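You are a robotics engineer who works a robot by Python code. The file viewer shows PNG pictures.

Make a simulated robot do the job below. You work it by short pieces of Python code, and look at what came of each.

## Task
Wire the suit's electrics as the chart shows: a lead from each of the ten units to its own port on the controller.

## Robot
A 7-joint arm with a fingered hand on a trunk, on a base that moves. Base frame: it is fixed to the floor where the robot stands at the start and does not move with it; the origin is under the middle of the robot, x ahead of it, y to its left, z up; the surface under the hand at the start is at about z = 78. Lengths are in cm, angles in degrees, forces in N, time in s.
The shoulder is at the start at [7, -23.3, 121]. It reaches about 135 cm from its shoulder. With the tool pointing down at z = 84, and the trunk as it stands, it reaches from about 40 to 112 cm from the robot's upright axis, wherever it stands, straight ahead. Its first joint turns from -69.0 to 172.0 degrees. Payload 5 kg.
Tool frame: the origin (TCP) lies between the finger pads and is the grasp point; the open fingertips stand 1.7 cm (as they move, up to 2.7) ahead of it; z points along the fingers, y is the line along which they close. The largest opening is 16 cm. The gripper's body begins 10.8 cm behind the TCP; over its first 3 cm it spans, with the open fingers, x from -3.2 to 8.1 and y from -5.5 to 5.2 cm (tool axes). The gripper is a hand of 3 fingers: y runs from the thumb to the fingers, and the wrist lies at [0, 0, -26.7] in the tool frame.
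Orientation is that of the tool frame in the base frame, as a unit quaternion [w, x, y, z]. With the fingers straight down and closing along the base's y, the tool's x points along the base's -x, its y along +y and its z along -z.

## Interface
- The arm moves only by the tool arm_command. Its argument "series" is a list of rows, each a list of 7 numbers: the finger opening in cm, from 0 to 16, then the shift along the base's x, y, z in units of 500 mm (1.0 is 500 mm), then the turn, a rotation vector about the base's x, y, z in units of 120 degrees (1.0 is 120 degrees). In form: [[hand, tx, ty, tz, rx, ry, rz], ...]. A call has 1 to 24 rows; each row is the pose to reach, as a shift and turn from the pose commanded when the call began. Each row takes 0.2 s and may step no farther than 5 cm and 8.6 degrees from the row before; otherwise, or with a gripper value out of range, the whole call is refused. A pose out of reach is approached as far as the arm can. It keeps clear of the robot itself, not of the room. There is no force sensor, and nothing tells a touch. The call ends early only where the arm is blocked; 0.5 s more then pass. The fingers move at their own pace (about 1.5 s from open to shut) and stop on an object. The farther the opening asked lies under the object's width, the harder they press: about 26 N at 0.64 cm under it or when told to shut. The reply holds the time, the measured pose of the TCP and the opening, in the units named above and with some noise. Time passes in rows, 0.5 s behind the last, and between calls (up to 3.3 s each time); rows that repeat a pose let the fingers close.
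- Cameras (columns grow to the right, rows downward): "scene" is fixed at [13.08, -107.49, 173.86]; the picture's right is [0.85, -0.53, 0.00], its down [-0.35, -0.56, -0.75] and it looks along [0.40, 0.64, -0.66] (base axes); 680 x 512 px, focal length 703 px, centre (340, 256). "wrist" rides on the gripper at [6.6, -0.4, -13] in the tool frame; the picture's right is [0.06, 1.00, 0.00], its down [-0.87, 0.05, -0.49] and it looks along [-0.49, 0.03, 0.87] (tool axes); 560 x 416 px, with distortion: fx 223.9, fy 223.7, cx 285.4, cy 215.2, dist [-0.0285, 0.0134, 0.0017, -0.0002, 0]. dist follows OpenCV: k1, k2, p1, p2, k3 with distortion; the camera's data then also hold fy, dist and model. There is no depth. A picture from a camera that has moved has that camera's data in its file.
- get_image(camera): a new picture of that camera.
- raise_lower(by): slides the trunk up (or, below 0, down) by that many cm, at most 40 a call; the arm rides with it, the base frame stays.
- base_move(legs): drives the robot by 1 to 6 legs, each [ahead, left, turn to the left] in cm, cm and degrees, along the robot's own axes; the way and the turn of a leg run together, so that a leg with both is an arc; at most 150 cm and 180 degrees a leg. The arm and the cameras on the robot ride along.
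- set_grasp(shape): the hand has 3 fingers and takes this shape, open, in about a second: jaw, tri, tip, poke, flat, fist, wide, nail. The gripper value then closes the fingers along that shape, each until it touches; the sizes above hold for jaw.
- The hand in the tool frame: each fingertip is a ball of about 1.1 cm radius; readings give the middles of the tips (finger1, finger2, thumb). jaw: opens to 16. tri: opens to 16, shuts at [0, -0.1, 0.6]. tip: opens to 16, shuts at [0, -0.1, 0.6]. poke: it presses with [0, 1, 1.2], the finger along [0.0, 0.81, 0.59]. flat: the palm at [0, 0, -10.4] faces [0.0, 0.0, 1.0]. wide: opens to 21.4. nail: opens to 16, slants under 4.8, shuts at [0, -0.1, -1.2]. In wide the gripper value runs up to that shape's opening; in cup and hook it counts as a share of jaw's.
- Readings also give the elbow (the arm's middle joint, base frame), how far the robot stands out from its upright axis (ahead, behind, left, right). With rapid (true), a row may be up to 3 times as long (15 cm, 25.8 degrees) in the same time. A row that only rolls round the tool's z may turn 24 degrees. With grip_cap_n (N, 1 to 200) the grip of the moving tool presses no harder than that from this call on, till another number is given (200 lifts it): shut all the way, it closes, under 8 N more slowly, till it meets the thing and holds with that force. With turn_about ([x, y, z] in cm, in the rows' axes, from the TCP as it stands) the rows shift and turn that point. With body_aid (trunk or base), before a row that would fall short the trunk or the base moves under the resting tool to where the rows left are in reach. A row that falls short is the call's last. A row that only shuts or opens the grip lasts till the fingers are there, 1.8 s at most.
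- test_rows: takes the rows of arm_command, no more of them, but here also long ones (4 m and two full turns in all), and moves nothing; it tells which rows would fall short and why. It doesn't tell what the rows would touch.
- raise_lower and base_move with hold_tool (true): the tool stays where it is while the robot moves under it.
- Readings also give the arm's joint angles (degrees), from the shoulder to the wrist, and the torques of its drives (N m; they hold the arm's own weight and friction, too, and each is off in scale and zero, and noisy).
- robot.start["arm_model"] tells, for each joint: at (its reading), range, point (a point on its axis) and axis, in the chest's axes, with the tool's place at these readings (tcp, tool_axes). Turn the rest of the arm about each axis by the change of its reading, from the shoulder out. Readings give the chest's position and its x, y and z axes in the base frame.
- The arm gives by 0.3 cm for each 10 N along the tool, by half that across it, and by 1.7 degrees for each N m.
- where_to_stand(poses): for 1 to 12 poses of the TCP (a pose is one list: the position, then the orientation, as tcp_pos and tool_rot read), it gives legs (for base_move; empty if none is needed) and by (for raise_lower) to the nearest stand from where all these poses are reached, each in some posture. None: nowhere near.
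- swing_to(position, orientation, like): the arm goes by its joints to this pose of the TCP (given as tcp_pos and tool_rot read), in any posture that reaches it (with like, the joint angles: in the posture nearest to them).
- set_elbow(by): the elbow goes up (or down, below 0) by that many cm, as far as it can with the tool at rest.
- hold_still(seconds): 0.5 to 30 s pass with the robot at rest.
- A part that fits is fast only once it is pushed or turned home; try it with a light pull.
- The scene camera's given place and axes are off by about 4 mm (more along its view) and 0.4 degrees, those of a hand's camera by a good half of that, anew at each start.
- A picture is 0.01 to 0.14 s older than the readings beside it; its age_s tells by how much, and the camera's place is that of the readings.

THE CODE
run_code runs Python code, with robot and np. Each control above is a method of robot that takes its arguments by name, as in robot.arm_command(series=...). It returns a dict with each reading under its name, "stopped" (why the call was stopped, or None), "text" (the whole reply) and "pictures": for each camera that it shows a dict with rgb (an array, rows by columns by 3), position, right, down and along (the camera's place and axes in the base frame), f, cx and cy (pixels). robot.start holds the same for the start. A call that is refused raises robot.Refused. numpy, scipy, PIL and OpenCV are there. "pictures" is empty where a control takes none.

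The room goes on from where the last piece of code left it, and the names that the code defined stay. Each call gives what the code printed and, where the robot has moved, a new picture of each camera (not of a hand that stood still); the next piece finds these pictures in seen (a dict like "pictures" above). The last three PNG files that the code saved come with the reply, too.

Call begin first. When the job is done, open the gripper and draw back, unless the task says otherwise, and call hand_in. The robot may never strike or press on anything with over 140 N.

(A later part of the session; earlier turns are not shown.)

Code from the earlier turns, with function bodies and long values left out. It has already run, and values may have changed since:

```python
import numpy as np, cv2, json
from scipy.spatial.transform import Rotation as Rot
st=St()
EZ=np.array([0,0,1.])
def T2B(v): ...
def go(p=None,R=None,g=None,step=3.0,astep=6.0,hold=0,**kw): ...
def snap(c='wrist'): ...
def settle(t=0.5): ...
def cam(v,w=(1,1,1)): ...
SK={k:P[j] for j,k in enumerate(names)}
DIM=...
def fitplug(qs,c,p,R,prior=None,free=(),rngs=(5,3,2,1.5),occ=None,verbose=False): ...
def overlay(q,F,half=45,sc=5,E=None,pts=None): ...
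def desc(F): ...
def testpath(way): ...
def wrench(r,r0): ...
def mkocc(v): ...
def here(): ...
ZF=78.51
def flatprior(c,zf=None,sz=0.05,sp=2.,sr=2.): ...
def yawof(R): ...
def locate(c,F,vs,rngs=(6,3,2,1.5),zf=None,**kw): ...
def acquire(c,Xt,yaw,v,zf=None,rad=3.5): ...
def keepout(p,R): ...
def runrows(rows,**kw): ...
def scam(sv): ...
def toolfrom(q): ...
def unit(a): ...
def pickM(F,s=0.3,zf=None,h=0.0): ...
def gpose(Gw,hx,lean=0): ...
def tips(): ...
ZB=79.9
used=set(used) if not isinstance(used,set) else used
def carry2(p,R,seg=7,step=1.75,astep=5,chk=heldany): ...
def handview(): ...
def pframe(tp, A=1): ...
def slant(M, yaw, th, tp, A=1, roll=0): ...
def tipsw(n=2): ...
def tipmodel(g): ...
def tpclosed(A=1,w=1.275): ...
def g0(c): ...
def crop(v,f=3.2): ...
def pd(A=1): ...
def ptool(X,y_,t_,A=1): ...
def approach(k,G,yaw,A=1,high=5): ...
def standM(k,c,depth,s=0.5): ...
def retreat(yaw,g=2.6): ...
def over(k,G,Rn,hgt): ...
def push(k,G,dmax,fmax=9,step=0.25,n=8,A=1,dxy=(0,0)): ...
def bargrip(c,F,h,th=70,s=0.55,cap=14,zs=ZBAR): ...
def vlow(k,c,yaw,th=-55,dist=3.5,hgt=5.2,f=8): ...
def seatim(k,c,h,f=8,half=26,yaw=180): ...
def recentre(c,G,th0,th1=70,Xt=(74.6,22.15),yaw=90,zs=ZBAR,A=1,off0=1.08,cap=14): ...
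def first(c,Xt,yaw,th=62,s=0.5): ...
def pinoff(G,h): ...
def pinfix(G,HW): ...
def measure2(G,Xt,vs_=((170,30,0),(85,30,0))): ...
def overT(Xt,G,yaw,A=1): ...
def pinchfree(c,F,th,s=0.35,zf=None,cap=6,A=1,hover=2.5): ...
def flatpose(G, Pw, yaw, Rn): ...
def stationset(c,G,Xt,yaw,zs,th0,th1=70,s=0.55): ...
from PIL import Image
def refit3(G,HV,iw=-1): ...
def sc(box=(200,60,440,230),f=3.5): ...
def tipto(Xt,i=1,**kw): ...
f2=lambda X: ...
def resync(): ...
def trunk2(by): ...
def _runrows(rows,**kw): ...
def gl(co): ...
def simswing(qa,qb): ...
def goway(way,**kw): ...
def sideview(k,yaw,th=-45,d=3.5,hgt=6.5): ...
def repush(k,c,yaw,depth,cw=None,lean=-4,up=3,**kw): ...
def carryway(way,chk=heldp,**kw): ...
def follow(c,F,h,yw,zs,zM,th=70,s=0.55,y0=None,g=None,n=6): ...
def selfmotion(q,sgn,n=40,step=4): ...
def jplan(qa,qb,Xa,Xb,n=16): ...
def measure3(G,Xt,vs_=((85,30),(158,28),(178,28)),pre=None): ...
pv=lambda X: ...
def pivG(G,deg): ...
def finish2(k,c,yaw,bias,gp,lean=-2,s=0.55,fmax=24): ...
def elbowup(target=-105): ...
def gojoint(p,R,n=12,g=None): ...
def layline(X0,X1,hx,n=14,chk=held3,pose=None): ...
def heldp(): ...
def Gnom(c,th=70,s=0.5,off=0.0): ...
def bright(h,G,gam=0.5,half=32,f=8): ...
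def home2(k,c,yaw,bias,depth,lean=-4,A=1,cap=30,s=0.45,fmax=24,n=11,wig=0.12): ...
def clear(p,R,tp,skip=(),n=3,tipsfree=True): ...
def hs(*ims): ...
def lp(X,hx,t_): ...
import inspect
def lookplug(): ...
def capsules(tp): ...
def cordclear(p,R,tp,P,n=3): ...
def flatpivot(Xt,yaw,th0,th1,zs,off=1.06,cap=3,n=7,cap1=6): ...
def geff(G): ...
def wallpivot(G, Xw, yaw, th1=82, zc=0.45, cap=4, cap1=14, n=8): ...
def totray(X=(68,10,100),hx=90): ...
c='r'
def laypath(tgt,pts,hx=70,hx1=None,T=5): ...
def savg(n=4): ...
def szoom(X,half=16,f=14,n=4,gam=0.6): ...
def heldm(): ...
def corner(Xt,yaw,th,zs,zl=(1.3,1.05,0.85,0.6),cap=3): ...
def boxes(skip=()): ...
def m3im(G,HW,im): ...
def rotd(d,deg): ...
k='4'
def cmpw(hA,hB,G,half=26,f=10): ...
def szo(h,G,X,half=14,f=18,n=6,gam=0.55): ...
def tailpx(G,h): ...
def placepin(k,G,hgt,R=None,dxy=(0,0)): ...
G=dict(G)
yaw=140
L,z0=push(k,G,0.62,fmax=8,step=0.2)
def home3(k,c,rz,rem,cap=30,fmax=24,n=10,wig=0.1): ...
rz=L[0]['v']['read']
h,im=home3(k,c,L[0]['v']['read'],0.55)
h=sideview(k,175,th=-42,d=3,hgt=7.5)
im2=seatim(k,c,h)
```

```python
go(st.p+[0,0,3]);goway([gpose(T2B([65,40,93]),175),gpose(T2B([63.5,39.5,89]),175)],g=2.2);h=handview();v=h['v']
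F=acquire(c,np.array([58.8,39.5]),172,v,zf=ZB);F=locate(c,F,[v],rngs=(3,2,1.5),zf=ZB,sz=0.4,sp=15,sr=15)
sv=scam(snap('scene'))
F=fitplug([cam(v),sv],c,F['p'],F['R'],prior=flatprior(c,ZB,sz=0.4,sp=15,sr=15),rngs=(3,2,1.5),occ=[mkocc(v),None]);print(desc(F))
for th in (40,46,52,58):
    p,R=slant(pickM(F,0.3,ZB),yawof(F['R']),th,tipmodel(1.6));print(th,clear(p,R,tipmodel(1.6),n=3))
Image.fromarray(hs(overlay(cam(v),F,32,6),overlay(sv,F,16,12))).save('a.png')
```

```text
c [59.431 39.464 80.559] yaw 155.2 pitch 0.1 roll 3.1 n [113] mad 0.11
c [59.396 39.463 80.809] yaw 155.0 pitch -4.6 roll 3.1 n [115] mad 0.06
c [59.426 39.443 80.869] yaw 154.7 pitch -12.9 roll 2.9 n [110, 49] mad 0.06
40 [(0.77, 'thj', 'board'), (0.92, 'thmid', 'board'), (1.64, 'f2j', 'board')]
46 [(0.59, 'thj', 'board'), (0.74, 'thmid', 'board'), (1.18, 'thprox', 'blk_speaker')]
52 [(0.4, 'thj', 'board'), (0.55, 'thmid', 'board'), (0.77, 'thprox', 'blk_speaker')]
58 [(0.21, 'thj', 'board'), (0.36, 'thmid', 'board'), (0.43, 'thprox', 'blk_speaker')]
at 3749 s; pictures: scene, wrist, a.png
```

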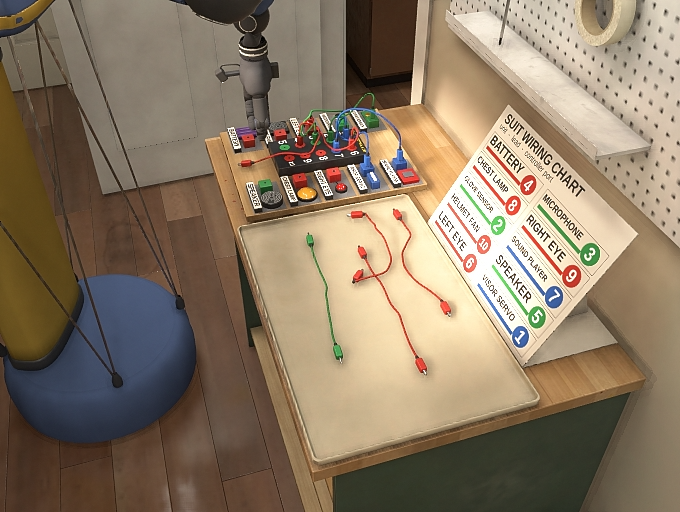

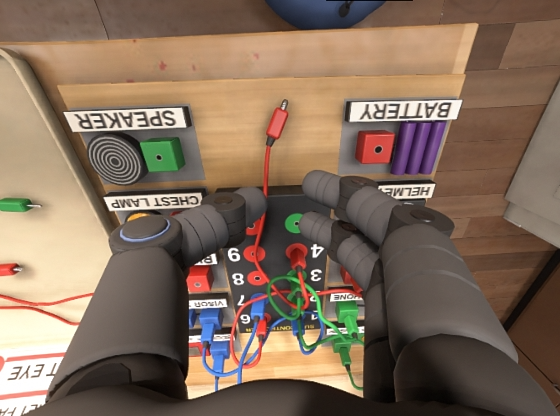

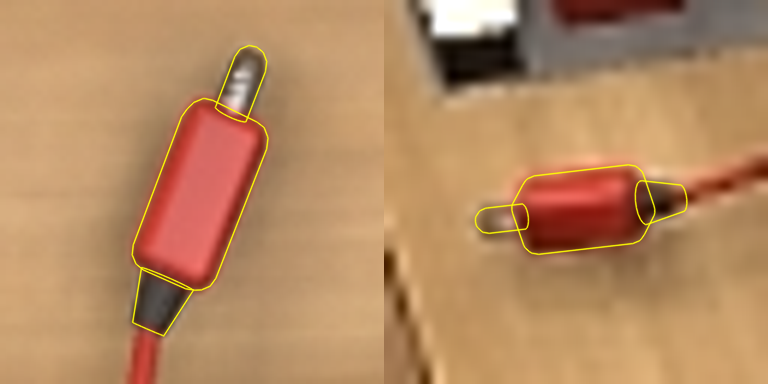

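```python
def slantpick2(c,F,th=62,s=0.35,zf=None,cap=5,lift=1.0,press=0.2,**kw):
    w=DIM[c]['w'];ga=g0(c)+0.65;gb=g0(c)+0.15;A=1
    def reloc(F,v):
        F2=locate(c,F,[v],rngs=(5,3,2,1.5),zf=zf,**kw)
        if F2['n'][0]<40 or F2['mad']>0.25:
            Image.fromarray(hs(overlay(cam(v),F2,32,6),crop(v))).save('a.png');raise RuntimeError('bad fit')
        return F2
    p,R=slant(pickM(F,s,zf),yawof(F['R']),th,tipmodel(ga));go(p+[0,0,2.0],R,g=ga,hold=1,step=1.2,grip_cap_n=cap);v=here();F=reloc(F,v)
    p,R=slant(pickM(F,s,zf),yawof(F['R']),th,tipmodel(ga));go(p+[0,0,0.8],R,step=0.6,hold=1);v=here();r0=st.last;F=reloc(F,v)
    M=pickM(F,s,zf);yw=yawof(F['R']);p,R=slant(M,yw,th,tipmodel(ga));go(p+[0,0,0.04],R,step=0.3);L=[here()]
    p,R=slant(M,yw,th,tipmodel(gb));go(p-[0,0,press*0.4],R,g=gb,hold=2)
    p,R=slant(M,yw,th,tpclosed(A,w));go(p-[0,0,press*0.8],R,g=0,hold=2)
    p,R=slant(M,yw,th,tips());go(p-[0,0,press],R,hold=1);print('F',wrench(settle(),r0).round(1),'h',(tipsw(1)[:,2]-(zf or ZF)).round(2),tips(),'%.2f'%pd(A));L.append(here())
    pt,Rt=toolfrom(cam(L[-1]));G={'c':c,'p':Rt.T@(F['p']-pt),'R':Rt.T@F['R'],'n':0,'mad':0}
    go(st.p+[0,0,lift+press],step=0.5);L.append(here());print(tips(),'%.2f'%pd(A),geff(G))
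    return G,np.hstack([crop(v) for v in L])
M=pickM(F,0.3,ZB);yw=yawof(F['R']);tp=tipmodel(1.6)
for X in [slant(M+[0,0,8],yw,25,tp),slant(M+[0,0,6],yw,54,tp),slant(M,yw,54,tp)]: print(clear(*X,tp,n=2))
goway([slant(M+[0,0,8],yw,25,tp),slant(M+[0,0,5],yw,54,tp)],g=1.6,step=1.5)
G,im=slantpick2(c,F,th=54,s=0.3,zf=ZB,cap=6,press=0.05,sz=0.25,sp=15,sr=8);Image.fromarray(im).save('a.png')
```

```text
[(7.19, 'f2tip', 'ctrl'), (8.18, 'f2j', 'ctrl')]
[(5.67, 'f2j', 'ctrl'), (5.71, 'f2tip', 'ctrl')]
[(0.34, 'thj', 'board'), (0.49, 'thmid', 'board')]
c [59.324 39.51  80.661] yaw 155.7 pitch -12.1 roll 5.4 n [101] mad 0.09
c [59.479 39.495 80.735] yaw 154.7 pitch -12.7 roll 2.9 n [112] mad 0.10
F [-0.2 -1.4  8.3] h [3.15 1.19 1.22] [[1.55, 1.14, 0.56], [-1.52, 1.47, 0.57], [0.03, -1.22, 0.31]] 3.12
[[1.58, 1.15, 0.58], [-1.52, 1.39, 0.64], [0.03, -1.57, 0.52]] 3.34 th_eff 67 yaw -3 s 0.30 off -0.14
at 3762 s; pictures: scene, wrist, a.png
```

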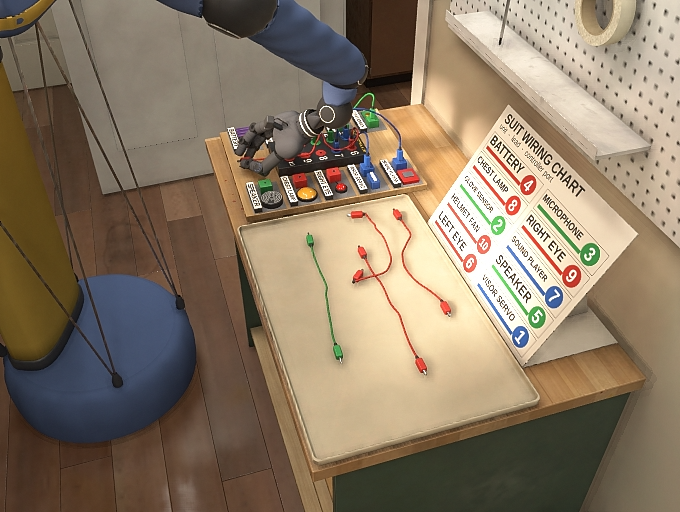

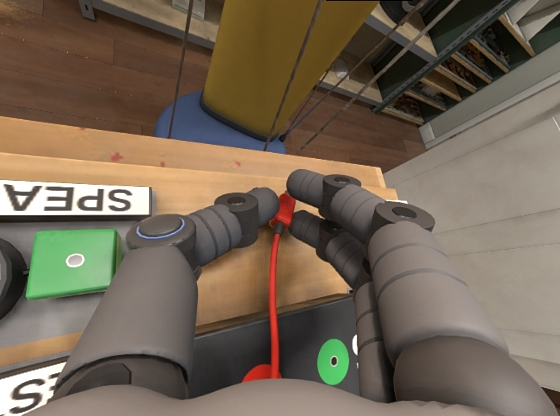

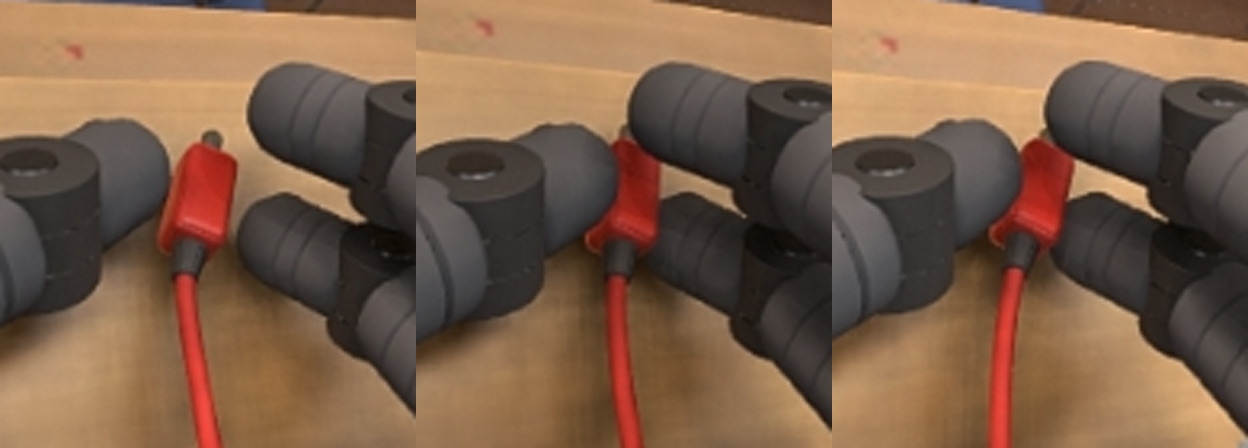

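```python
tpn=np.array(tips())
for X,y_,t_ in (([60.3,40,85],150,56),([62.8,47.6,85],135,64)):
    p,R=slant(T2B(X),y_,t_,tpn);assert testpath([(p,R)]);carry2(p,R,step=1.0,astep=4,chk=heldp);print(tips(),'%.2f'%pd())
print(clear(*slant(T2B([62.8,47.6,82.7]),135,65,tpn),tpn))
Image.fromarray(corner([62.8,47.6],135,65,82.1,zl=(1.1,0.85,0.6))).save('a.png')
```

```text
[[1.58, 1.15, 0.58], [-1.52, 1.39, 0.64], [0.03, -1.57, 0.52]] 3.34
[[1.58, 1.15, 0.58], [-1.52, 1.39, 0.64], [-0.04, -1.4, 0.52]] 3.16
[(0.12, 'f2tip', 'blk_battery'), (0.13, 'thtip', 'blk_battery'), (0.75, 'thprox', 'ctrl')]
1.1 [0.8 0.9 0.1] [[1.51, 0.99, 0.5], [-1.52, 1.5, 0.78], [0.02, -1.29, 0.38]] 3.21
0.85 [-2.4 -1.5  6.1] [[1.62, 1.22, 0.42], [-1.52, 1.5, 0.78], [0.02, -1.29, 0.38]] 3.21
0.6 [-6.1 -2.8 13.1] [[1.62, 1.22, 0.42], [-1.53, 1.63, 0.67], [-0.02, -1.22, 0.25]] 3.25
at 3772 s; pictures: scene, wrist, a.png
```

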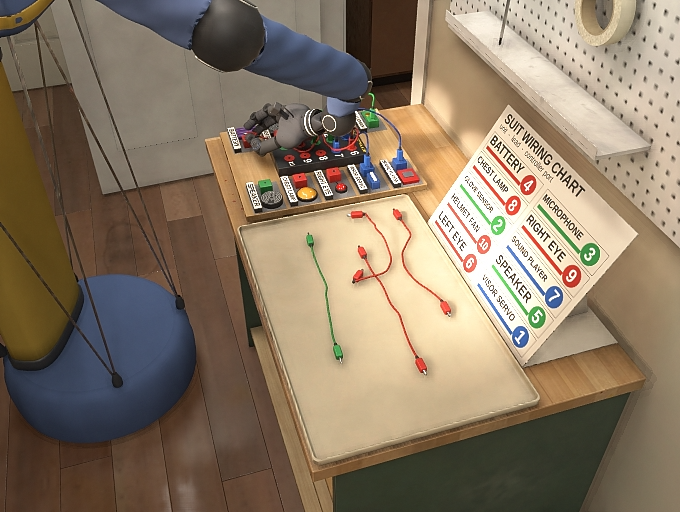

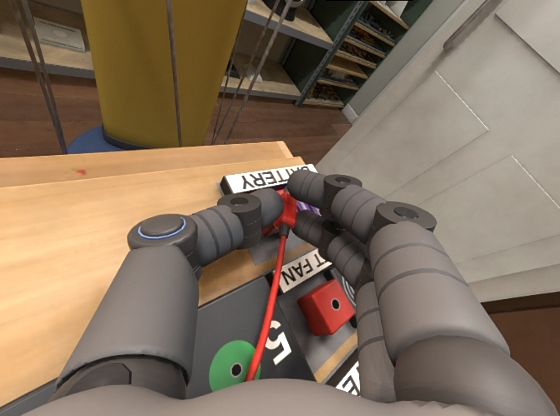

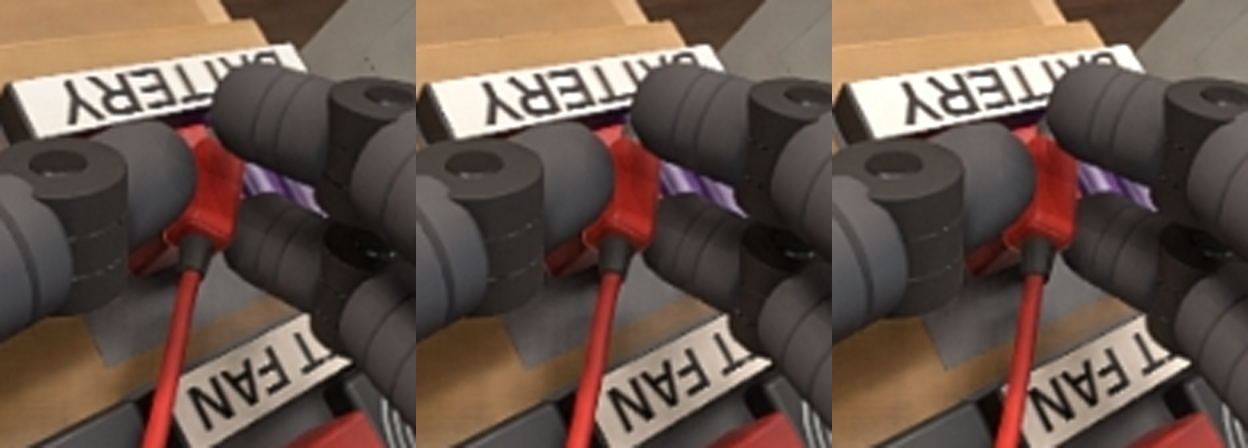

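```python
go(st.p+[0,0,1.6],step=0.5,grip_cap_n=5)
tpn=np.array(tips());go(*slant(T2B([62.8,47.6,84.5]),135,52,tpn),astep=4)
Image.fromarray(corner([62.78,47.62],135,52,82.1,zl=(1.3,1.05,0.82,0.6))).save('a.png')
```

```text
1.3 [ 0.4  1.  -0.2] [[1.48, 1.08, 0.58], [-1.47, 1.39, 0.7], [0.01, -1.37, 0.37]] 3.15
1.05 [ 0.3  0.6 -1.2] [[1.48, 1.08, 0.58], [-1.47, 1.39, 0.7], [0.01, -1.37, 0.37]] 3.15
0.82 [0.1 2.  0.3] [[1.48, 1.08, 0.58], [-1.47, 1.39, 0.7], [0.01, -1.37, 0.37]] 3.15
0.6 [0.6 0.9 3.3] [[1.48, 1.08, 0.58], [-1.47, 1.39, 0.7], [0.01, -1.37, 0.37]] 3.15
at 3781 s; pictures: scene, wrist, a.png
```

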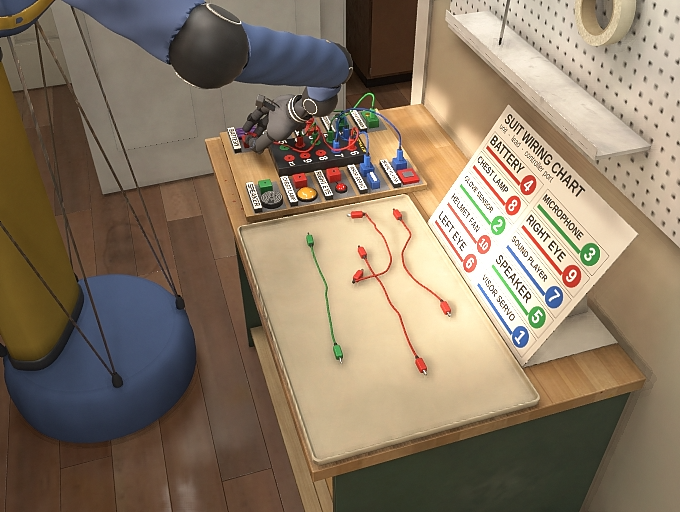

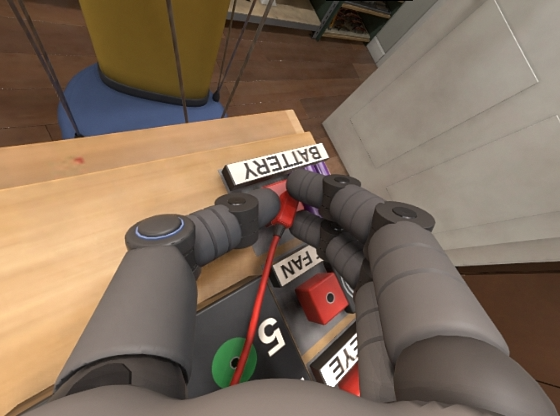

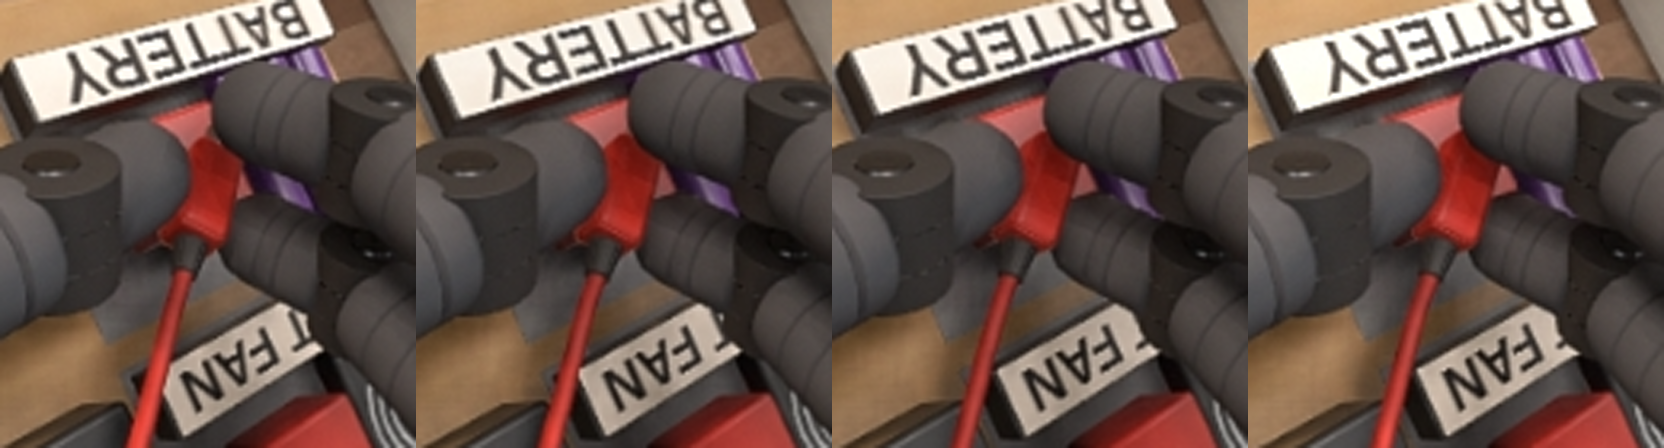

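```python
go(st.p+[0,0,0.03],hold=5,grip_cap_n=12);go(st.p+[0,0,2.5],step=0.7);print(tips(),'%.2f'%pd())
G=Gnom(c,51,0.35)
carryway([ptool([64.5,48,87],160,20)])
G3,im=wallpivot(G,[62.9,48.69,82.1],180,th1=84,cap=5,cap1=15)
carryway([ptool([64.5,46,89],170,0)])
G,HW,im=measure3(G3,[65.5,43,92.5],vs_=((158,28),(130,28),(95,30)));print(geff(G),pd());Image.fromarray(m3im(G,HW,im)).save('a.png')
```

```text
[[1.47, 0.88, 0.44], [-1.54, 1.26, 0.61], [0.03, -1.33, 0.35]] 3.04
[(0.51, 'f1tip', 'blk_battery'), (0.76, 'f2tip', 'batt'), (1.43, 'f2tip', 'farbar66')] [(1.07, 'f1tip', 'blk_battery'), (1.08, 'f2tip', 'blk_battery'), (1.08, 'thtip', 'blk_battery')]
[-0.  -1.3  4.7] [[1.49, 1.14, 0.65], [-1.51, 1.4, 0.67], [0.02, -1.44, 0.4]] 3.24
[[1.47, 0.92, 0.43], [-1.57, 1.41, 0.64], [0.0, -1.27, 0.39]] 3.12
[[1.51, 0.81, 0.39], [-1.53, 1.42, 0.74], [-0.03, -1.31, 0.36]]
[[1.51, 0.81, 0.39], [-1.53, 1.42, 0.74], [-0.03, -1.31, 0.36]]
[[1.47, 0.73, 0.59], [-1.53, 1.42, 0.74], [-0.03, -1.31, 0.36]]
c [-0.87  0.15  0.93] ax [0.28 0.1  0.95] phi 16 x [ 0.49 -0.87 -0.05] tip [-0.31  0.35  2.87] n [41, 59, 57, 31] mad 0.21
c [-0.88  0.16  0.92] ax [0.28 0.11 0.95] phi 16 x [ 0.5  -0.86 -0.05] tip [-0.31  0.38  2.86] n [40, 58, 56, 34] mad 0.19
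pin offsets [(np.float64(0.09), 36), (np.float64(-0.03), 70), (np.float64(-0.18), 43)]
pinfix c [-0.88 -0.02  0.94] ax [0.28 0.07 0.96] phi 16 x [ 0.49 -0.87 -0.08] tip [-0.32  0.12  2.89] n [40, 58, 56, 34] mad 0.19
th_eff 74 yaw 2 s 0.34 off -0.23 3.138040790047191
at 3804 s; pictures: scene, wrist, a.png
```

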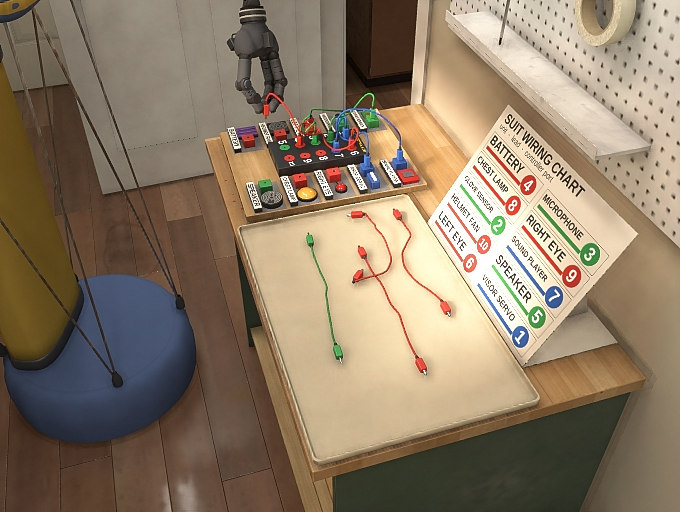

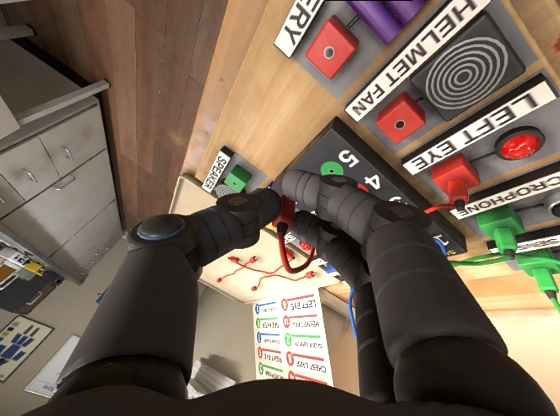

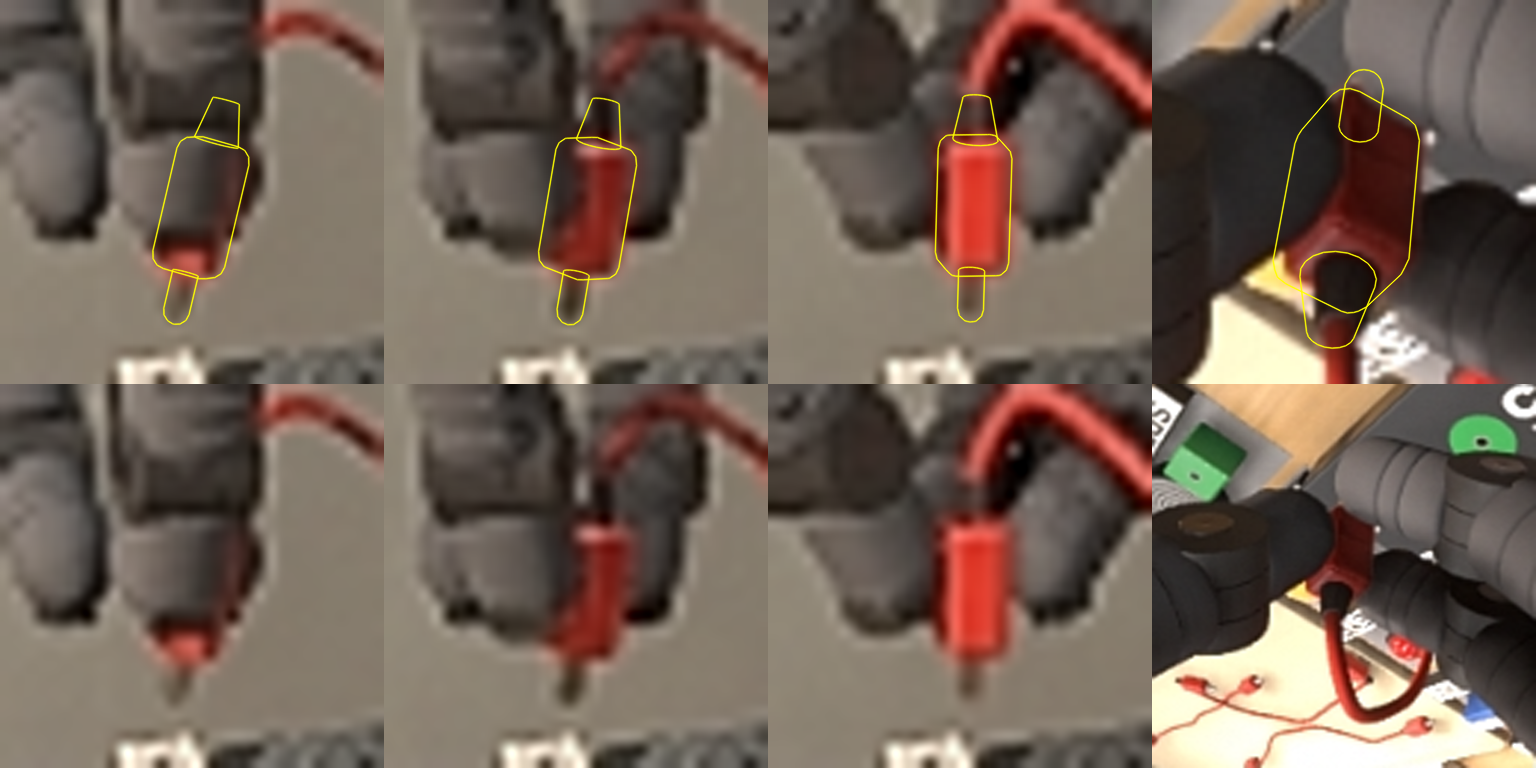

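```python
G=dict(G);G['p']=G['p']+np.array([0.0,0.09,0.0]);k='battery';yaw=130
p,R=over(k,G,ptool([0,0,0],yaw,0)[1],-0.62);print(clear(p,R,np.array(tips()),n=3))
carryway([overT([63,47,87],G,yaw)],step=1.2);h=approach(k,G,yaw,high=2)
Image.fromarray(np.vstack([szo(h,G,SK[k]+[0,0,1.5]),cmpw(HW[-1],h,G,28,9)])).save('a.png')
```

```text
[(0.43, 'f1tip', 'blk_battery'), (0.56, 'f1tip', 'batt'), (0.86, 'f2tip', 'blk_battery')]
off [0.14 0.01 0.74] ax [ 0.  0. -1.] [[1.47, 0.73, 0.59], [-1.54, 1.39, 0.64], [-0.03, -1.31, 0.36]]
off [-0.05  0.08  0.44] ax [ 0.  0. -1.] [[1.47, 0.73, 0.59], [-1.54, 1.39, 0.64], [-0.03, -1.31, 0.36]]
at 3811 s; pictures: scene, wrist, a.png
```

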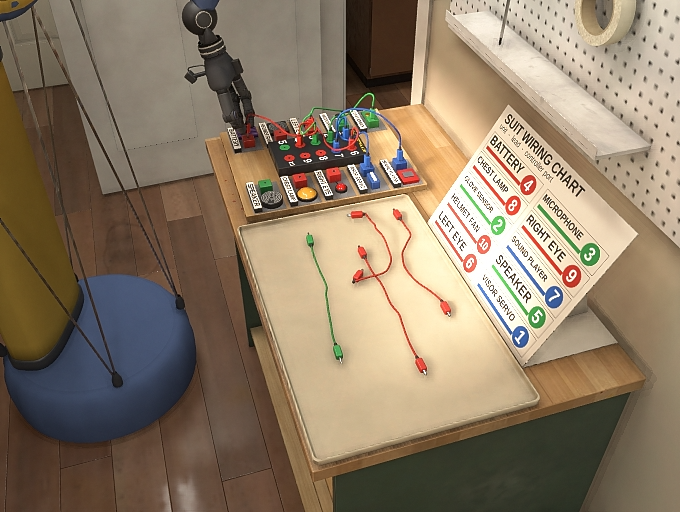

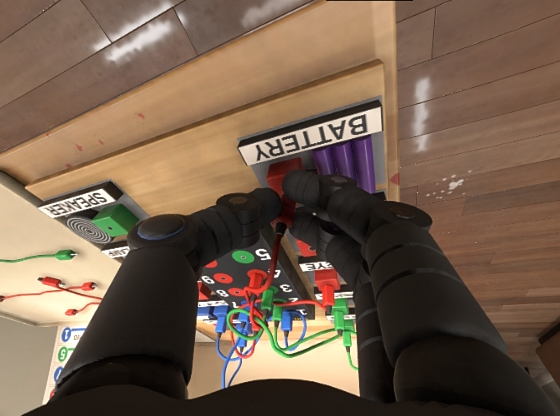

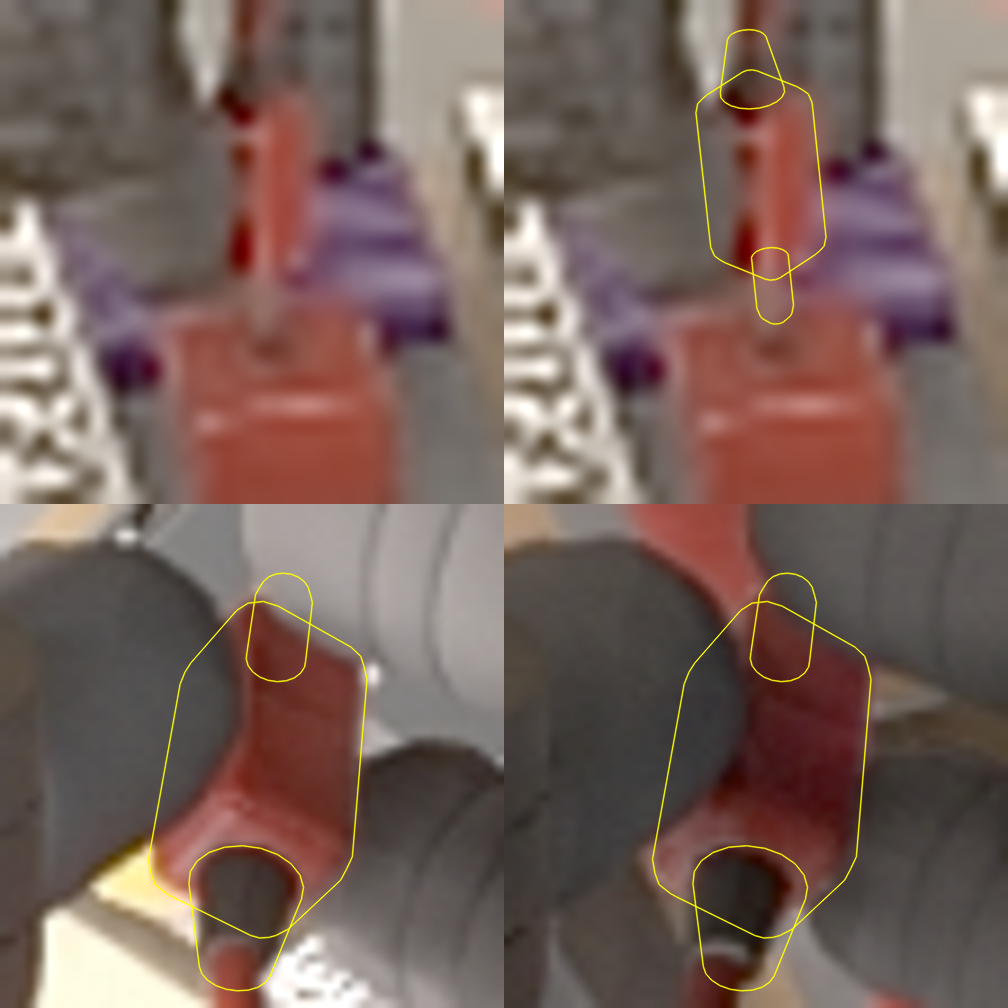

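```python
G=pivG(G,4.5);h=approach(k,G,yaw,high=0.9);a_=szo(h,G,SK[k]+[0,0,1.5]);h0=h
L,z0=push(k,G,0.62,fmax=8,step=0.2)
Image.fromarray(np.vstack([a_,szo(L[-1],G,SK[k]+[0,0,1.5]),cmpw(h0,L[-1],G,28,9)])).save('a.png')
```

```text
off [0.06 0.01 0.73] ax [ 0. -0. -1.] [[1.51, 0.88, 0.39], [-1.48, 1.33, 0.64], [0.0, -1.3, 0.48]]
cmd 0.15 depth 0.14 xy [ 0.02 -0.  ] F [0.7 0.  0.7] pd 3.12
cmd 0.35 depth 0.36 xy [0.03 0.01] F [ 0.9 -0.3  1.6] pd 3.04
cmd 0.55 depth 0.43 xy [0.06 0.03] F [ 0.2 -0.2  3.8] pd 3.04
cmd 0.75 depth 0.57 xy [0.01 0.05] F [ 0.9 -0.2  3.4] pd 3.04
at 3820 s; pictures: scene, wrist, a.png
```

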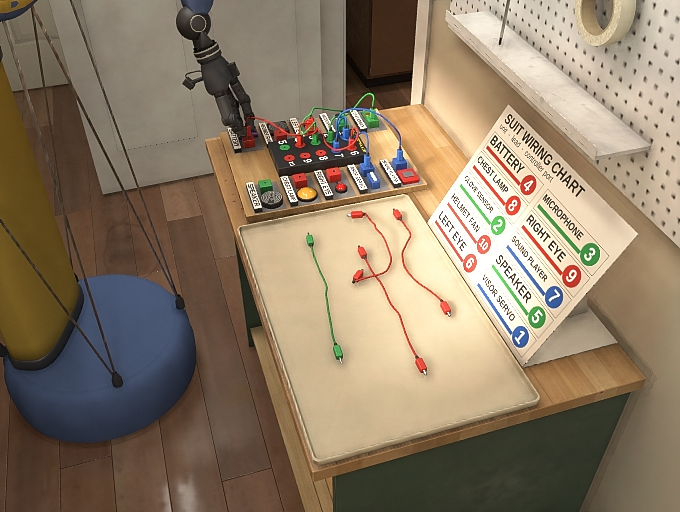

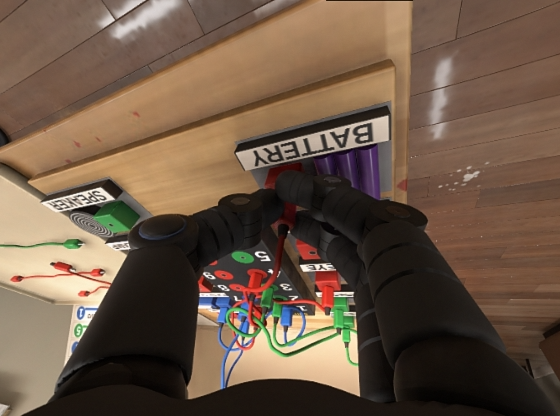

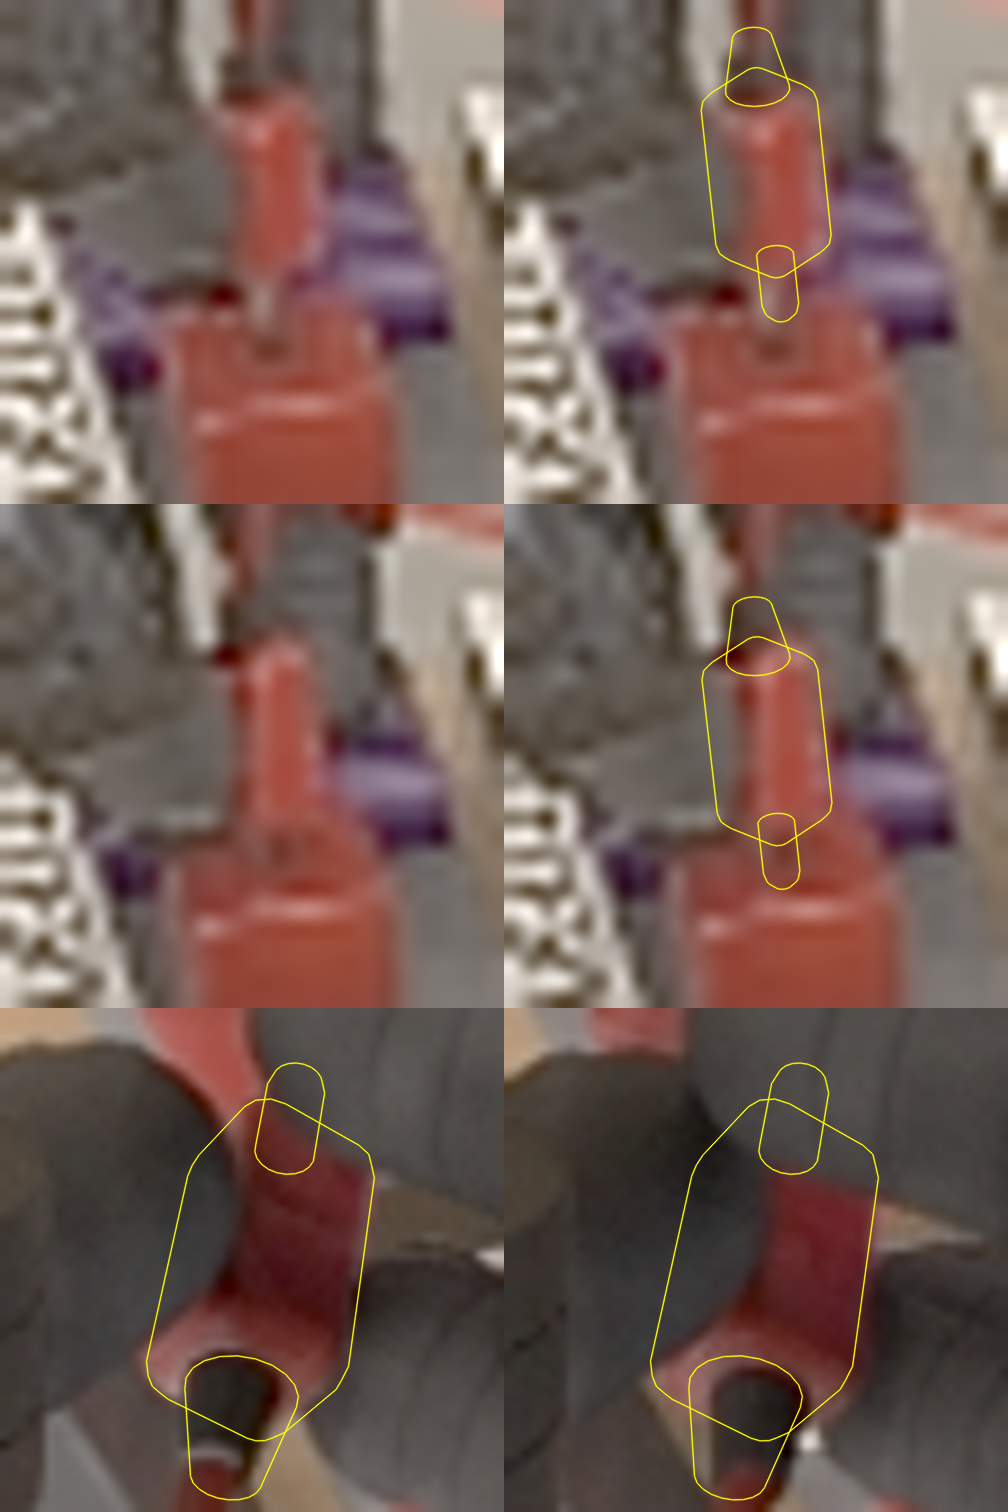

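```python
def upright_hand(yaw,lean=-3):
    tpn=np.array(tips());Mt,C=pframe(tpn);M=st.p+st.R@Mt
    u=st.R@C[:,1];z=st.R@C[:,2];n_=unit(np.cross(u,-EZ));n_*=np.sign(n_@(st.R@C[:,0]));cur=np.degrees(np.arctan2(z@n_,-z[2]))
    Rr=Rot.from_rotvec(u*np.radians(lean-cur)).as_matrix()
    if abs(np.degrees(np.arctan2((Rr@z)@n_,-(Rr@z)[2]))-lean)>1: Rr=Rr.T
    rv=Rot.from_matrix(Rr).as_rotvec();R0=st.R.copy();rows=[]
    for t in np.linspace(0,1,6)[1:]:
        R=Rot.from_rotvec(rv*t).as_matrix()@R0;rows.append((M-R@Mt,R,0))
    print('lean %.0f -> %.0f'%(cur,lean));runrows(rows+[rows[-1]],grip_cap_n=9)
rz=L[0]['v']['read'];upright_hand(yaw);print(wrench(settle(),rz).round(1),tips())
h,im=home3(k,c,rz,0.5);retreat(yaw,g=g0(c)+1.3)
go(st.p+[0,0,2]);Image.fromarray(im).save('b.png')
h=sideview(k,200,th=-42,d=3,hgt=7.5);im2=seatim(k,c,h);Image.fromarray(im2).save('a.png')
```

```text
lean -20 -> -3
[ 1.7 -0.8 -3.6] [[1.52, 0.67, 0.39], [-1.5, 1.44, 0.55], [0.0, -1.32, 0.38]]
[[1.46, -0.05, 0.13], [-1.5, 1.44, 0.55], [0.0, -1.15, 0.45]] 2.99 grip F [ 1. -2. -6.]
0.3/0.13/4N(-0,-0)pd2.88 0.6/0.52/-2N(2,-1)pd2.88 0.9/0.52/4N(1,-3)pd2.88 1.2/0.59/12N(-2,-2)pd2.88 1.5/0.75/19N(-3,-3)pd2.77 1.8/0.84/23N(-4,-6)pd2.76 2.1/0.86/30N(-4,-7)pd2.76
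gap 0.09 roll 39 n [66] mad 0.20 sc 38
at 3849 s; pictures: scene, wrist, b.png, a.png
```

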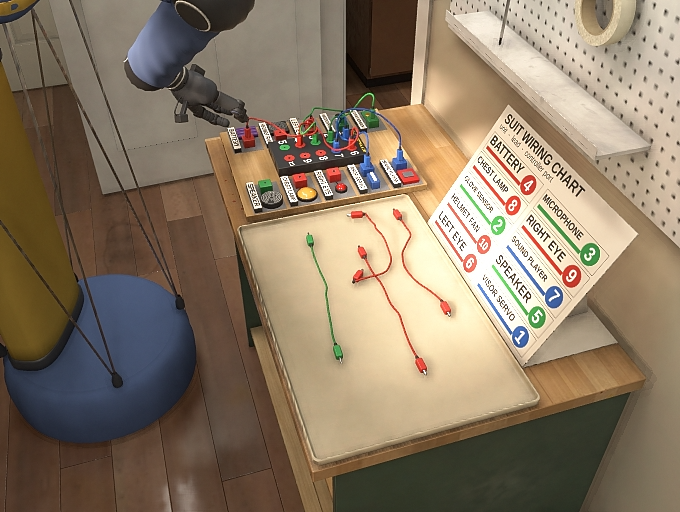

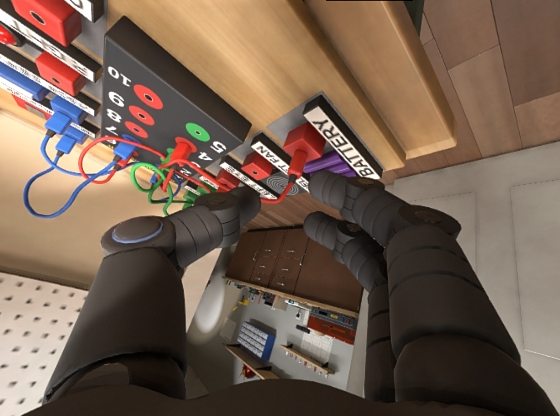

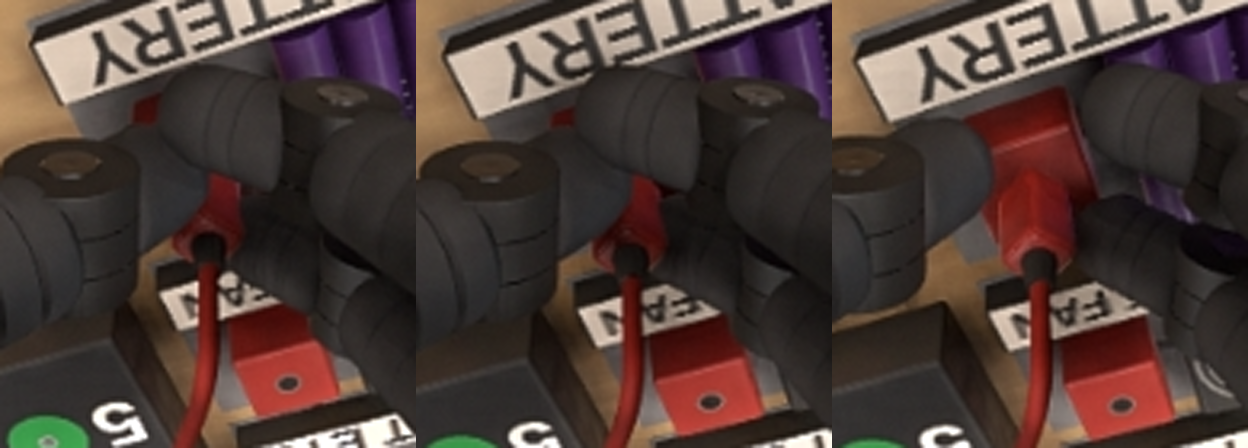

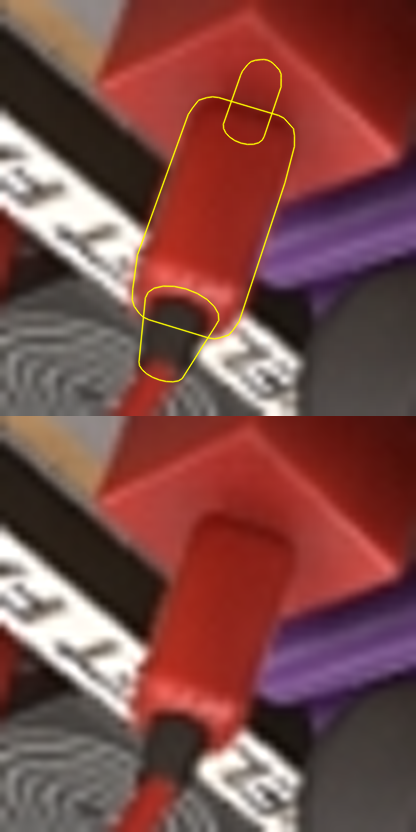

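```python
print(used)
go(st.p+[0,0,5]);goway([gpose(T2B([62,44,99]),180),gpose(T2B([68,30,101]),130),gpose(T2B([76,4,97]),90)])
tpc=np.array([[1.5,0.3,0.35],[-1.5,1.4,0.6],[0,-1.2,0.35]])
def table(k,extra=()):
    u0=set(used);used.update(extra);out=[]
    for yw in range(50,391,10):
        a=min(clear(*slant(standM(k,'r',d,0.35),yw,-4,t_),t_,skip=(k,),n=8,) for d,t_ in ((1.0,tpc),) )
        a=[x for x in clear(*slant(standM(k,'r',1.0,0.35),yw,-4,tpc),tpc,skip=(k,),n=30) if x[2].startswith(('plug','rel'))][0]
        out.append((yw,a[0]))
    used.clear();used.update(u0);print(k,extra,' '.join('%d:%.1f'%o for o in out if o[1]>0.1))
table('8');table('9',('8',));table('10',('8','9'));table('5',('8','9','10','fan'))
table('10');table('9',('10',));table('8',('9','10'));table('9',('8','10'));table('8',('10',));table('5',('10',));table('5');table('10',('5','8','9'))
table('fan');table('fan',('5',))
```

```text
{'battery', '6', '3', '4', 'leye', 'glove', 'player', 'visor', '1', '7', 'mic', '2'}
8 () 120:0.2 130:0.6 140:0.2 180:0.2 190:0.5 200:0.9 210:0.6 220:0.2 300:0.2
9 ('8',) 120:0.2 130:0.6 140:0.2 180:0.2 190:0.5 200:0.9 210:0.6 220:0.2 300:0.2
10 ('8', '9') 110:0.2 120:0.5 130:0.8 140:1.0 150:1.3 160:1.5 170:1.8 180:2.0 190:1.6 200:1.1 210:0.6 220:0.2 300:0.2
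5 ('8', '9', '10', 'fan') 110:0.2 120:0.5 130:0.7 140:0.3 200:0.5 210:0.6 220:0.2 300:0.2
10 () 50:0.9 60:0.8 70:1.0 80:1.3 90:1.7 100:1.4 110:1.1 120:0.9 130:1.0 140:1.2 150:1.6 160:2.0 170:2.5 180:2.9 190:3.1 200:3.3 210:3.6 220:3.9 230:4.1 240:3.7 250:3.1 260:2.6 270:2.0 280:1.5 290:1.1 300:0.8 310:0.7 320:0.8 330:1.1 340:1.6 350:2.1 360:2.1 370:1.9 380:1.7 390:1.6
9 ('10',) 120:0.2 290:0.2 300:0.5 310:0.7 320:0.3 380:0.5 390:0.6
8 ('9', '10') 120:0.2 300:0.2
9 ('8', '10') 120:0.2 300:0.2
8 ('10',) 120:0.2 130:0.6 140:0.2 180:0.2 190:0.5 200:0.9 210:0.6 220:0.2 300:0.2
5 ('10',) 110:0.2 120:0.5 130:0.7 140:0.3 200:0.5 210:0.6 220:0.2 300:0.2
5 () 110:0.2 120:0.5 130:0.8 140:1.0 150:1.3 160:1.5 170:1.8 180:2.0 190:1.6 200:1.1 210:0.6 220:0.2 300:0.2
10 ('5', '8', '9') 120:0.2 130:0.6 140:0.2 180:0.2 190:0.5 200:0.9 210:0.6 220:0.2 300:0.2
fan () 50:3.1 60:2.7 70:2.5 80:2.5 90:2.7 100:3.1 110:3.4 120:3.9 130:4.1 140:4.0 150:3.7 160:3.2 170:2.7 180:2.5 190:2.5 200:2.7 210:3.1 220:3.5 230:3.1 240:2.7 250:2.5 260:2.5 270:2.7 280:3.1 290:2.9 300:2.9 310:2.9 320:3.1 330:3.3 340:3.1 350:2.9 360:2.9 370:3.0 380:3.0 390:3.1
fan ('5',) 50:3.1 60:2.7 70:2.5 80:2.5 90:2.7 100:3.1 110:3.4 120:3.4 130:2.9 140:2.4 150:2.1 160:2.0 170:2.1 180:2.3 190:2.5 200:2.7 210:3.1 220:3.5 230:3.1 240:2.7 250:2.5 260:2.5 270:2.5 280:2.4 290:2.5 300:2.7 310:2.8 320:2.6 330:2.5 340:2.5 350:2.6 360:2.8 370:3.0 380:3.0 390:3.1
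at 3857 s; pictures: scene, wrist
```

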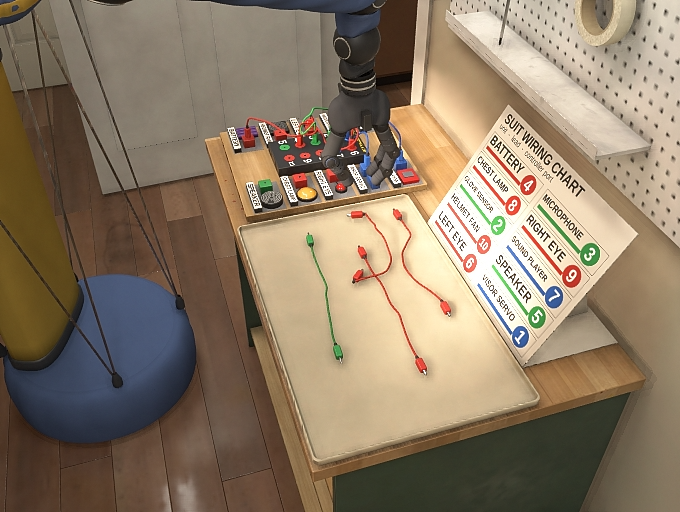

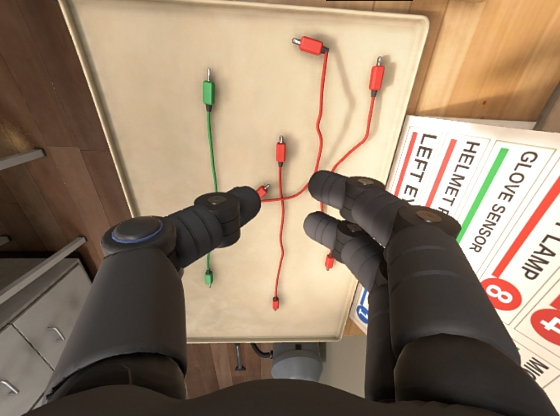

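```python
goway([gpose(T2B([83,11,89]),150)],g=2.2);h=handview();v=h['v'];sv=scam(snap('scene'))
F=acquire(c,np.array([79.5,13.5]),170,v);F=fitplug([cam(v),sv],c,F['p'],F['R'],prior=flatprior(c,None,sz=0.4,sp=15,sr=15),rngs=(3,2,1.5),occ=[mkocc(v),None]);print(desc(F))
tp=tipmodel(1.6)
for th in (35,42,50):
    p,R=slant(pickM(F,0.3),yawof(F['R']),th,tp);print(th,clear(p,R,tp,n=3),keepout(p,R),testpath([(p+[0,0,5],R),(p,R)]))
Image.fromarray(hs(overlay(cam(v),F,32,6),overlay(sv,F,16,12))).save('a.png')
```

```text
c [79.044 15.423 79.152] yaw 169.9 pitch 0.0 roll 1.0 n [115] mad 0.07
c [79.054 15.425 79.111] yaw 170.0 pitch 1.2 roll 1.9 n [114, 56] mad 0.07
would fall short: row 2 (row 2: joint 3 at its end (1 is at the shoulder); short by 1.1 cm and 0.0 degrees; another posture of the arm reaches the last pose; with body_aid the robot looks for a place from which the rows are in reach)
fingertips at the last pose, as now bent (base frame): [[79.0, -4.4, 81.2], [81.5, -4.4, 79.7], [79.7, -8.7, 79.5]]
35 [(-1.02, 'f2tip', 'rimL'), (0.21, 'f2j', 'rimL'), (0.36, 'f2mid', 'rimL')] shelf False
would fall short: row 1, 2 (row 1: joint 3, 5 at its end (1 is at the shoulder); short by 1.0 cm and 9.0 degrees; another posture of the arm reaches the last pose; with body_aid the robot looks for a place from which the rows are in reach)
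fingertips at the last pose, as now bent (base frame): [[79.2, -4.5, 81.5], [81.5, -4.4, 79.7], [79.7, -8.7, 79.5]]
42 [(-1.01, 'f2tip', 'rimL'), (0.12, 'f2j', 'rimL'), (0.27, 'f2mid', 'rimL')] wall False
would fall short: row 1, 2 (row 1: joint 3 at its end (1 is at the shoulder); short by 2.1 cm and 19.0 degrees; another posture of the arm reaches the last pose; with body_aid the robot looks for a place from which the rows are in reach)
fingertips at the last pose, as now bent (base frame): [[79.4, -4.6, 81.8], [81.6, -4.4, 79.7], [79.6, -8.7, 79.5]]
50 [(-1.01, 'f2tip', 'rimL'), (-0.02, 'f2j', 'rimL'), (0.13, 'f2mid', 'rimL')] wall False
at 3860 s; pictures: scene, wrist, a.png
```

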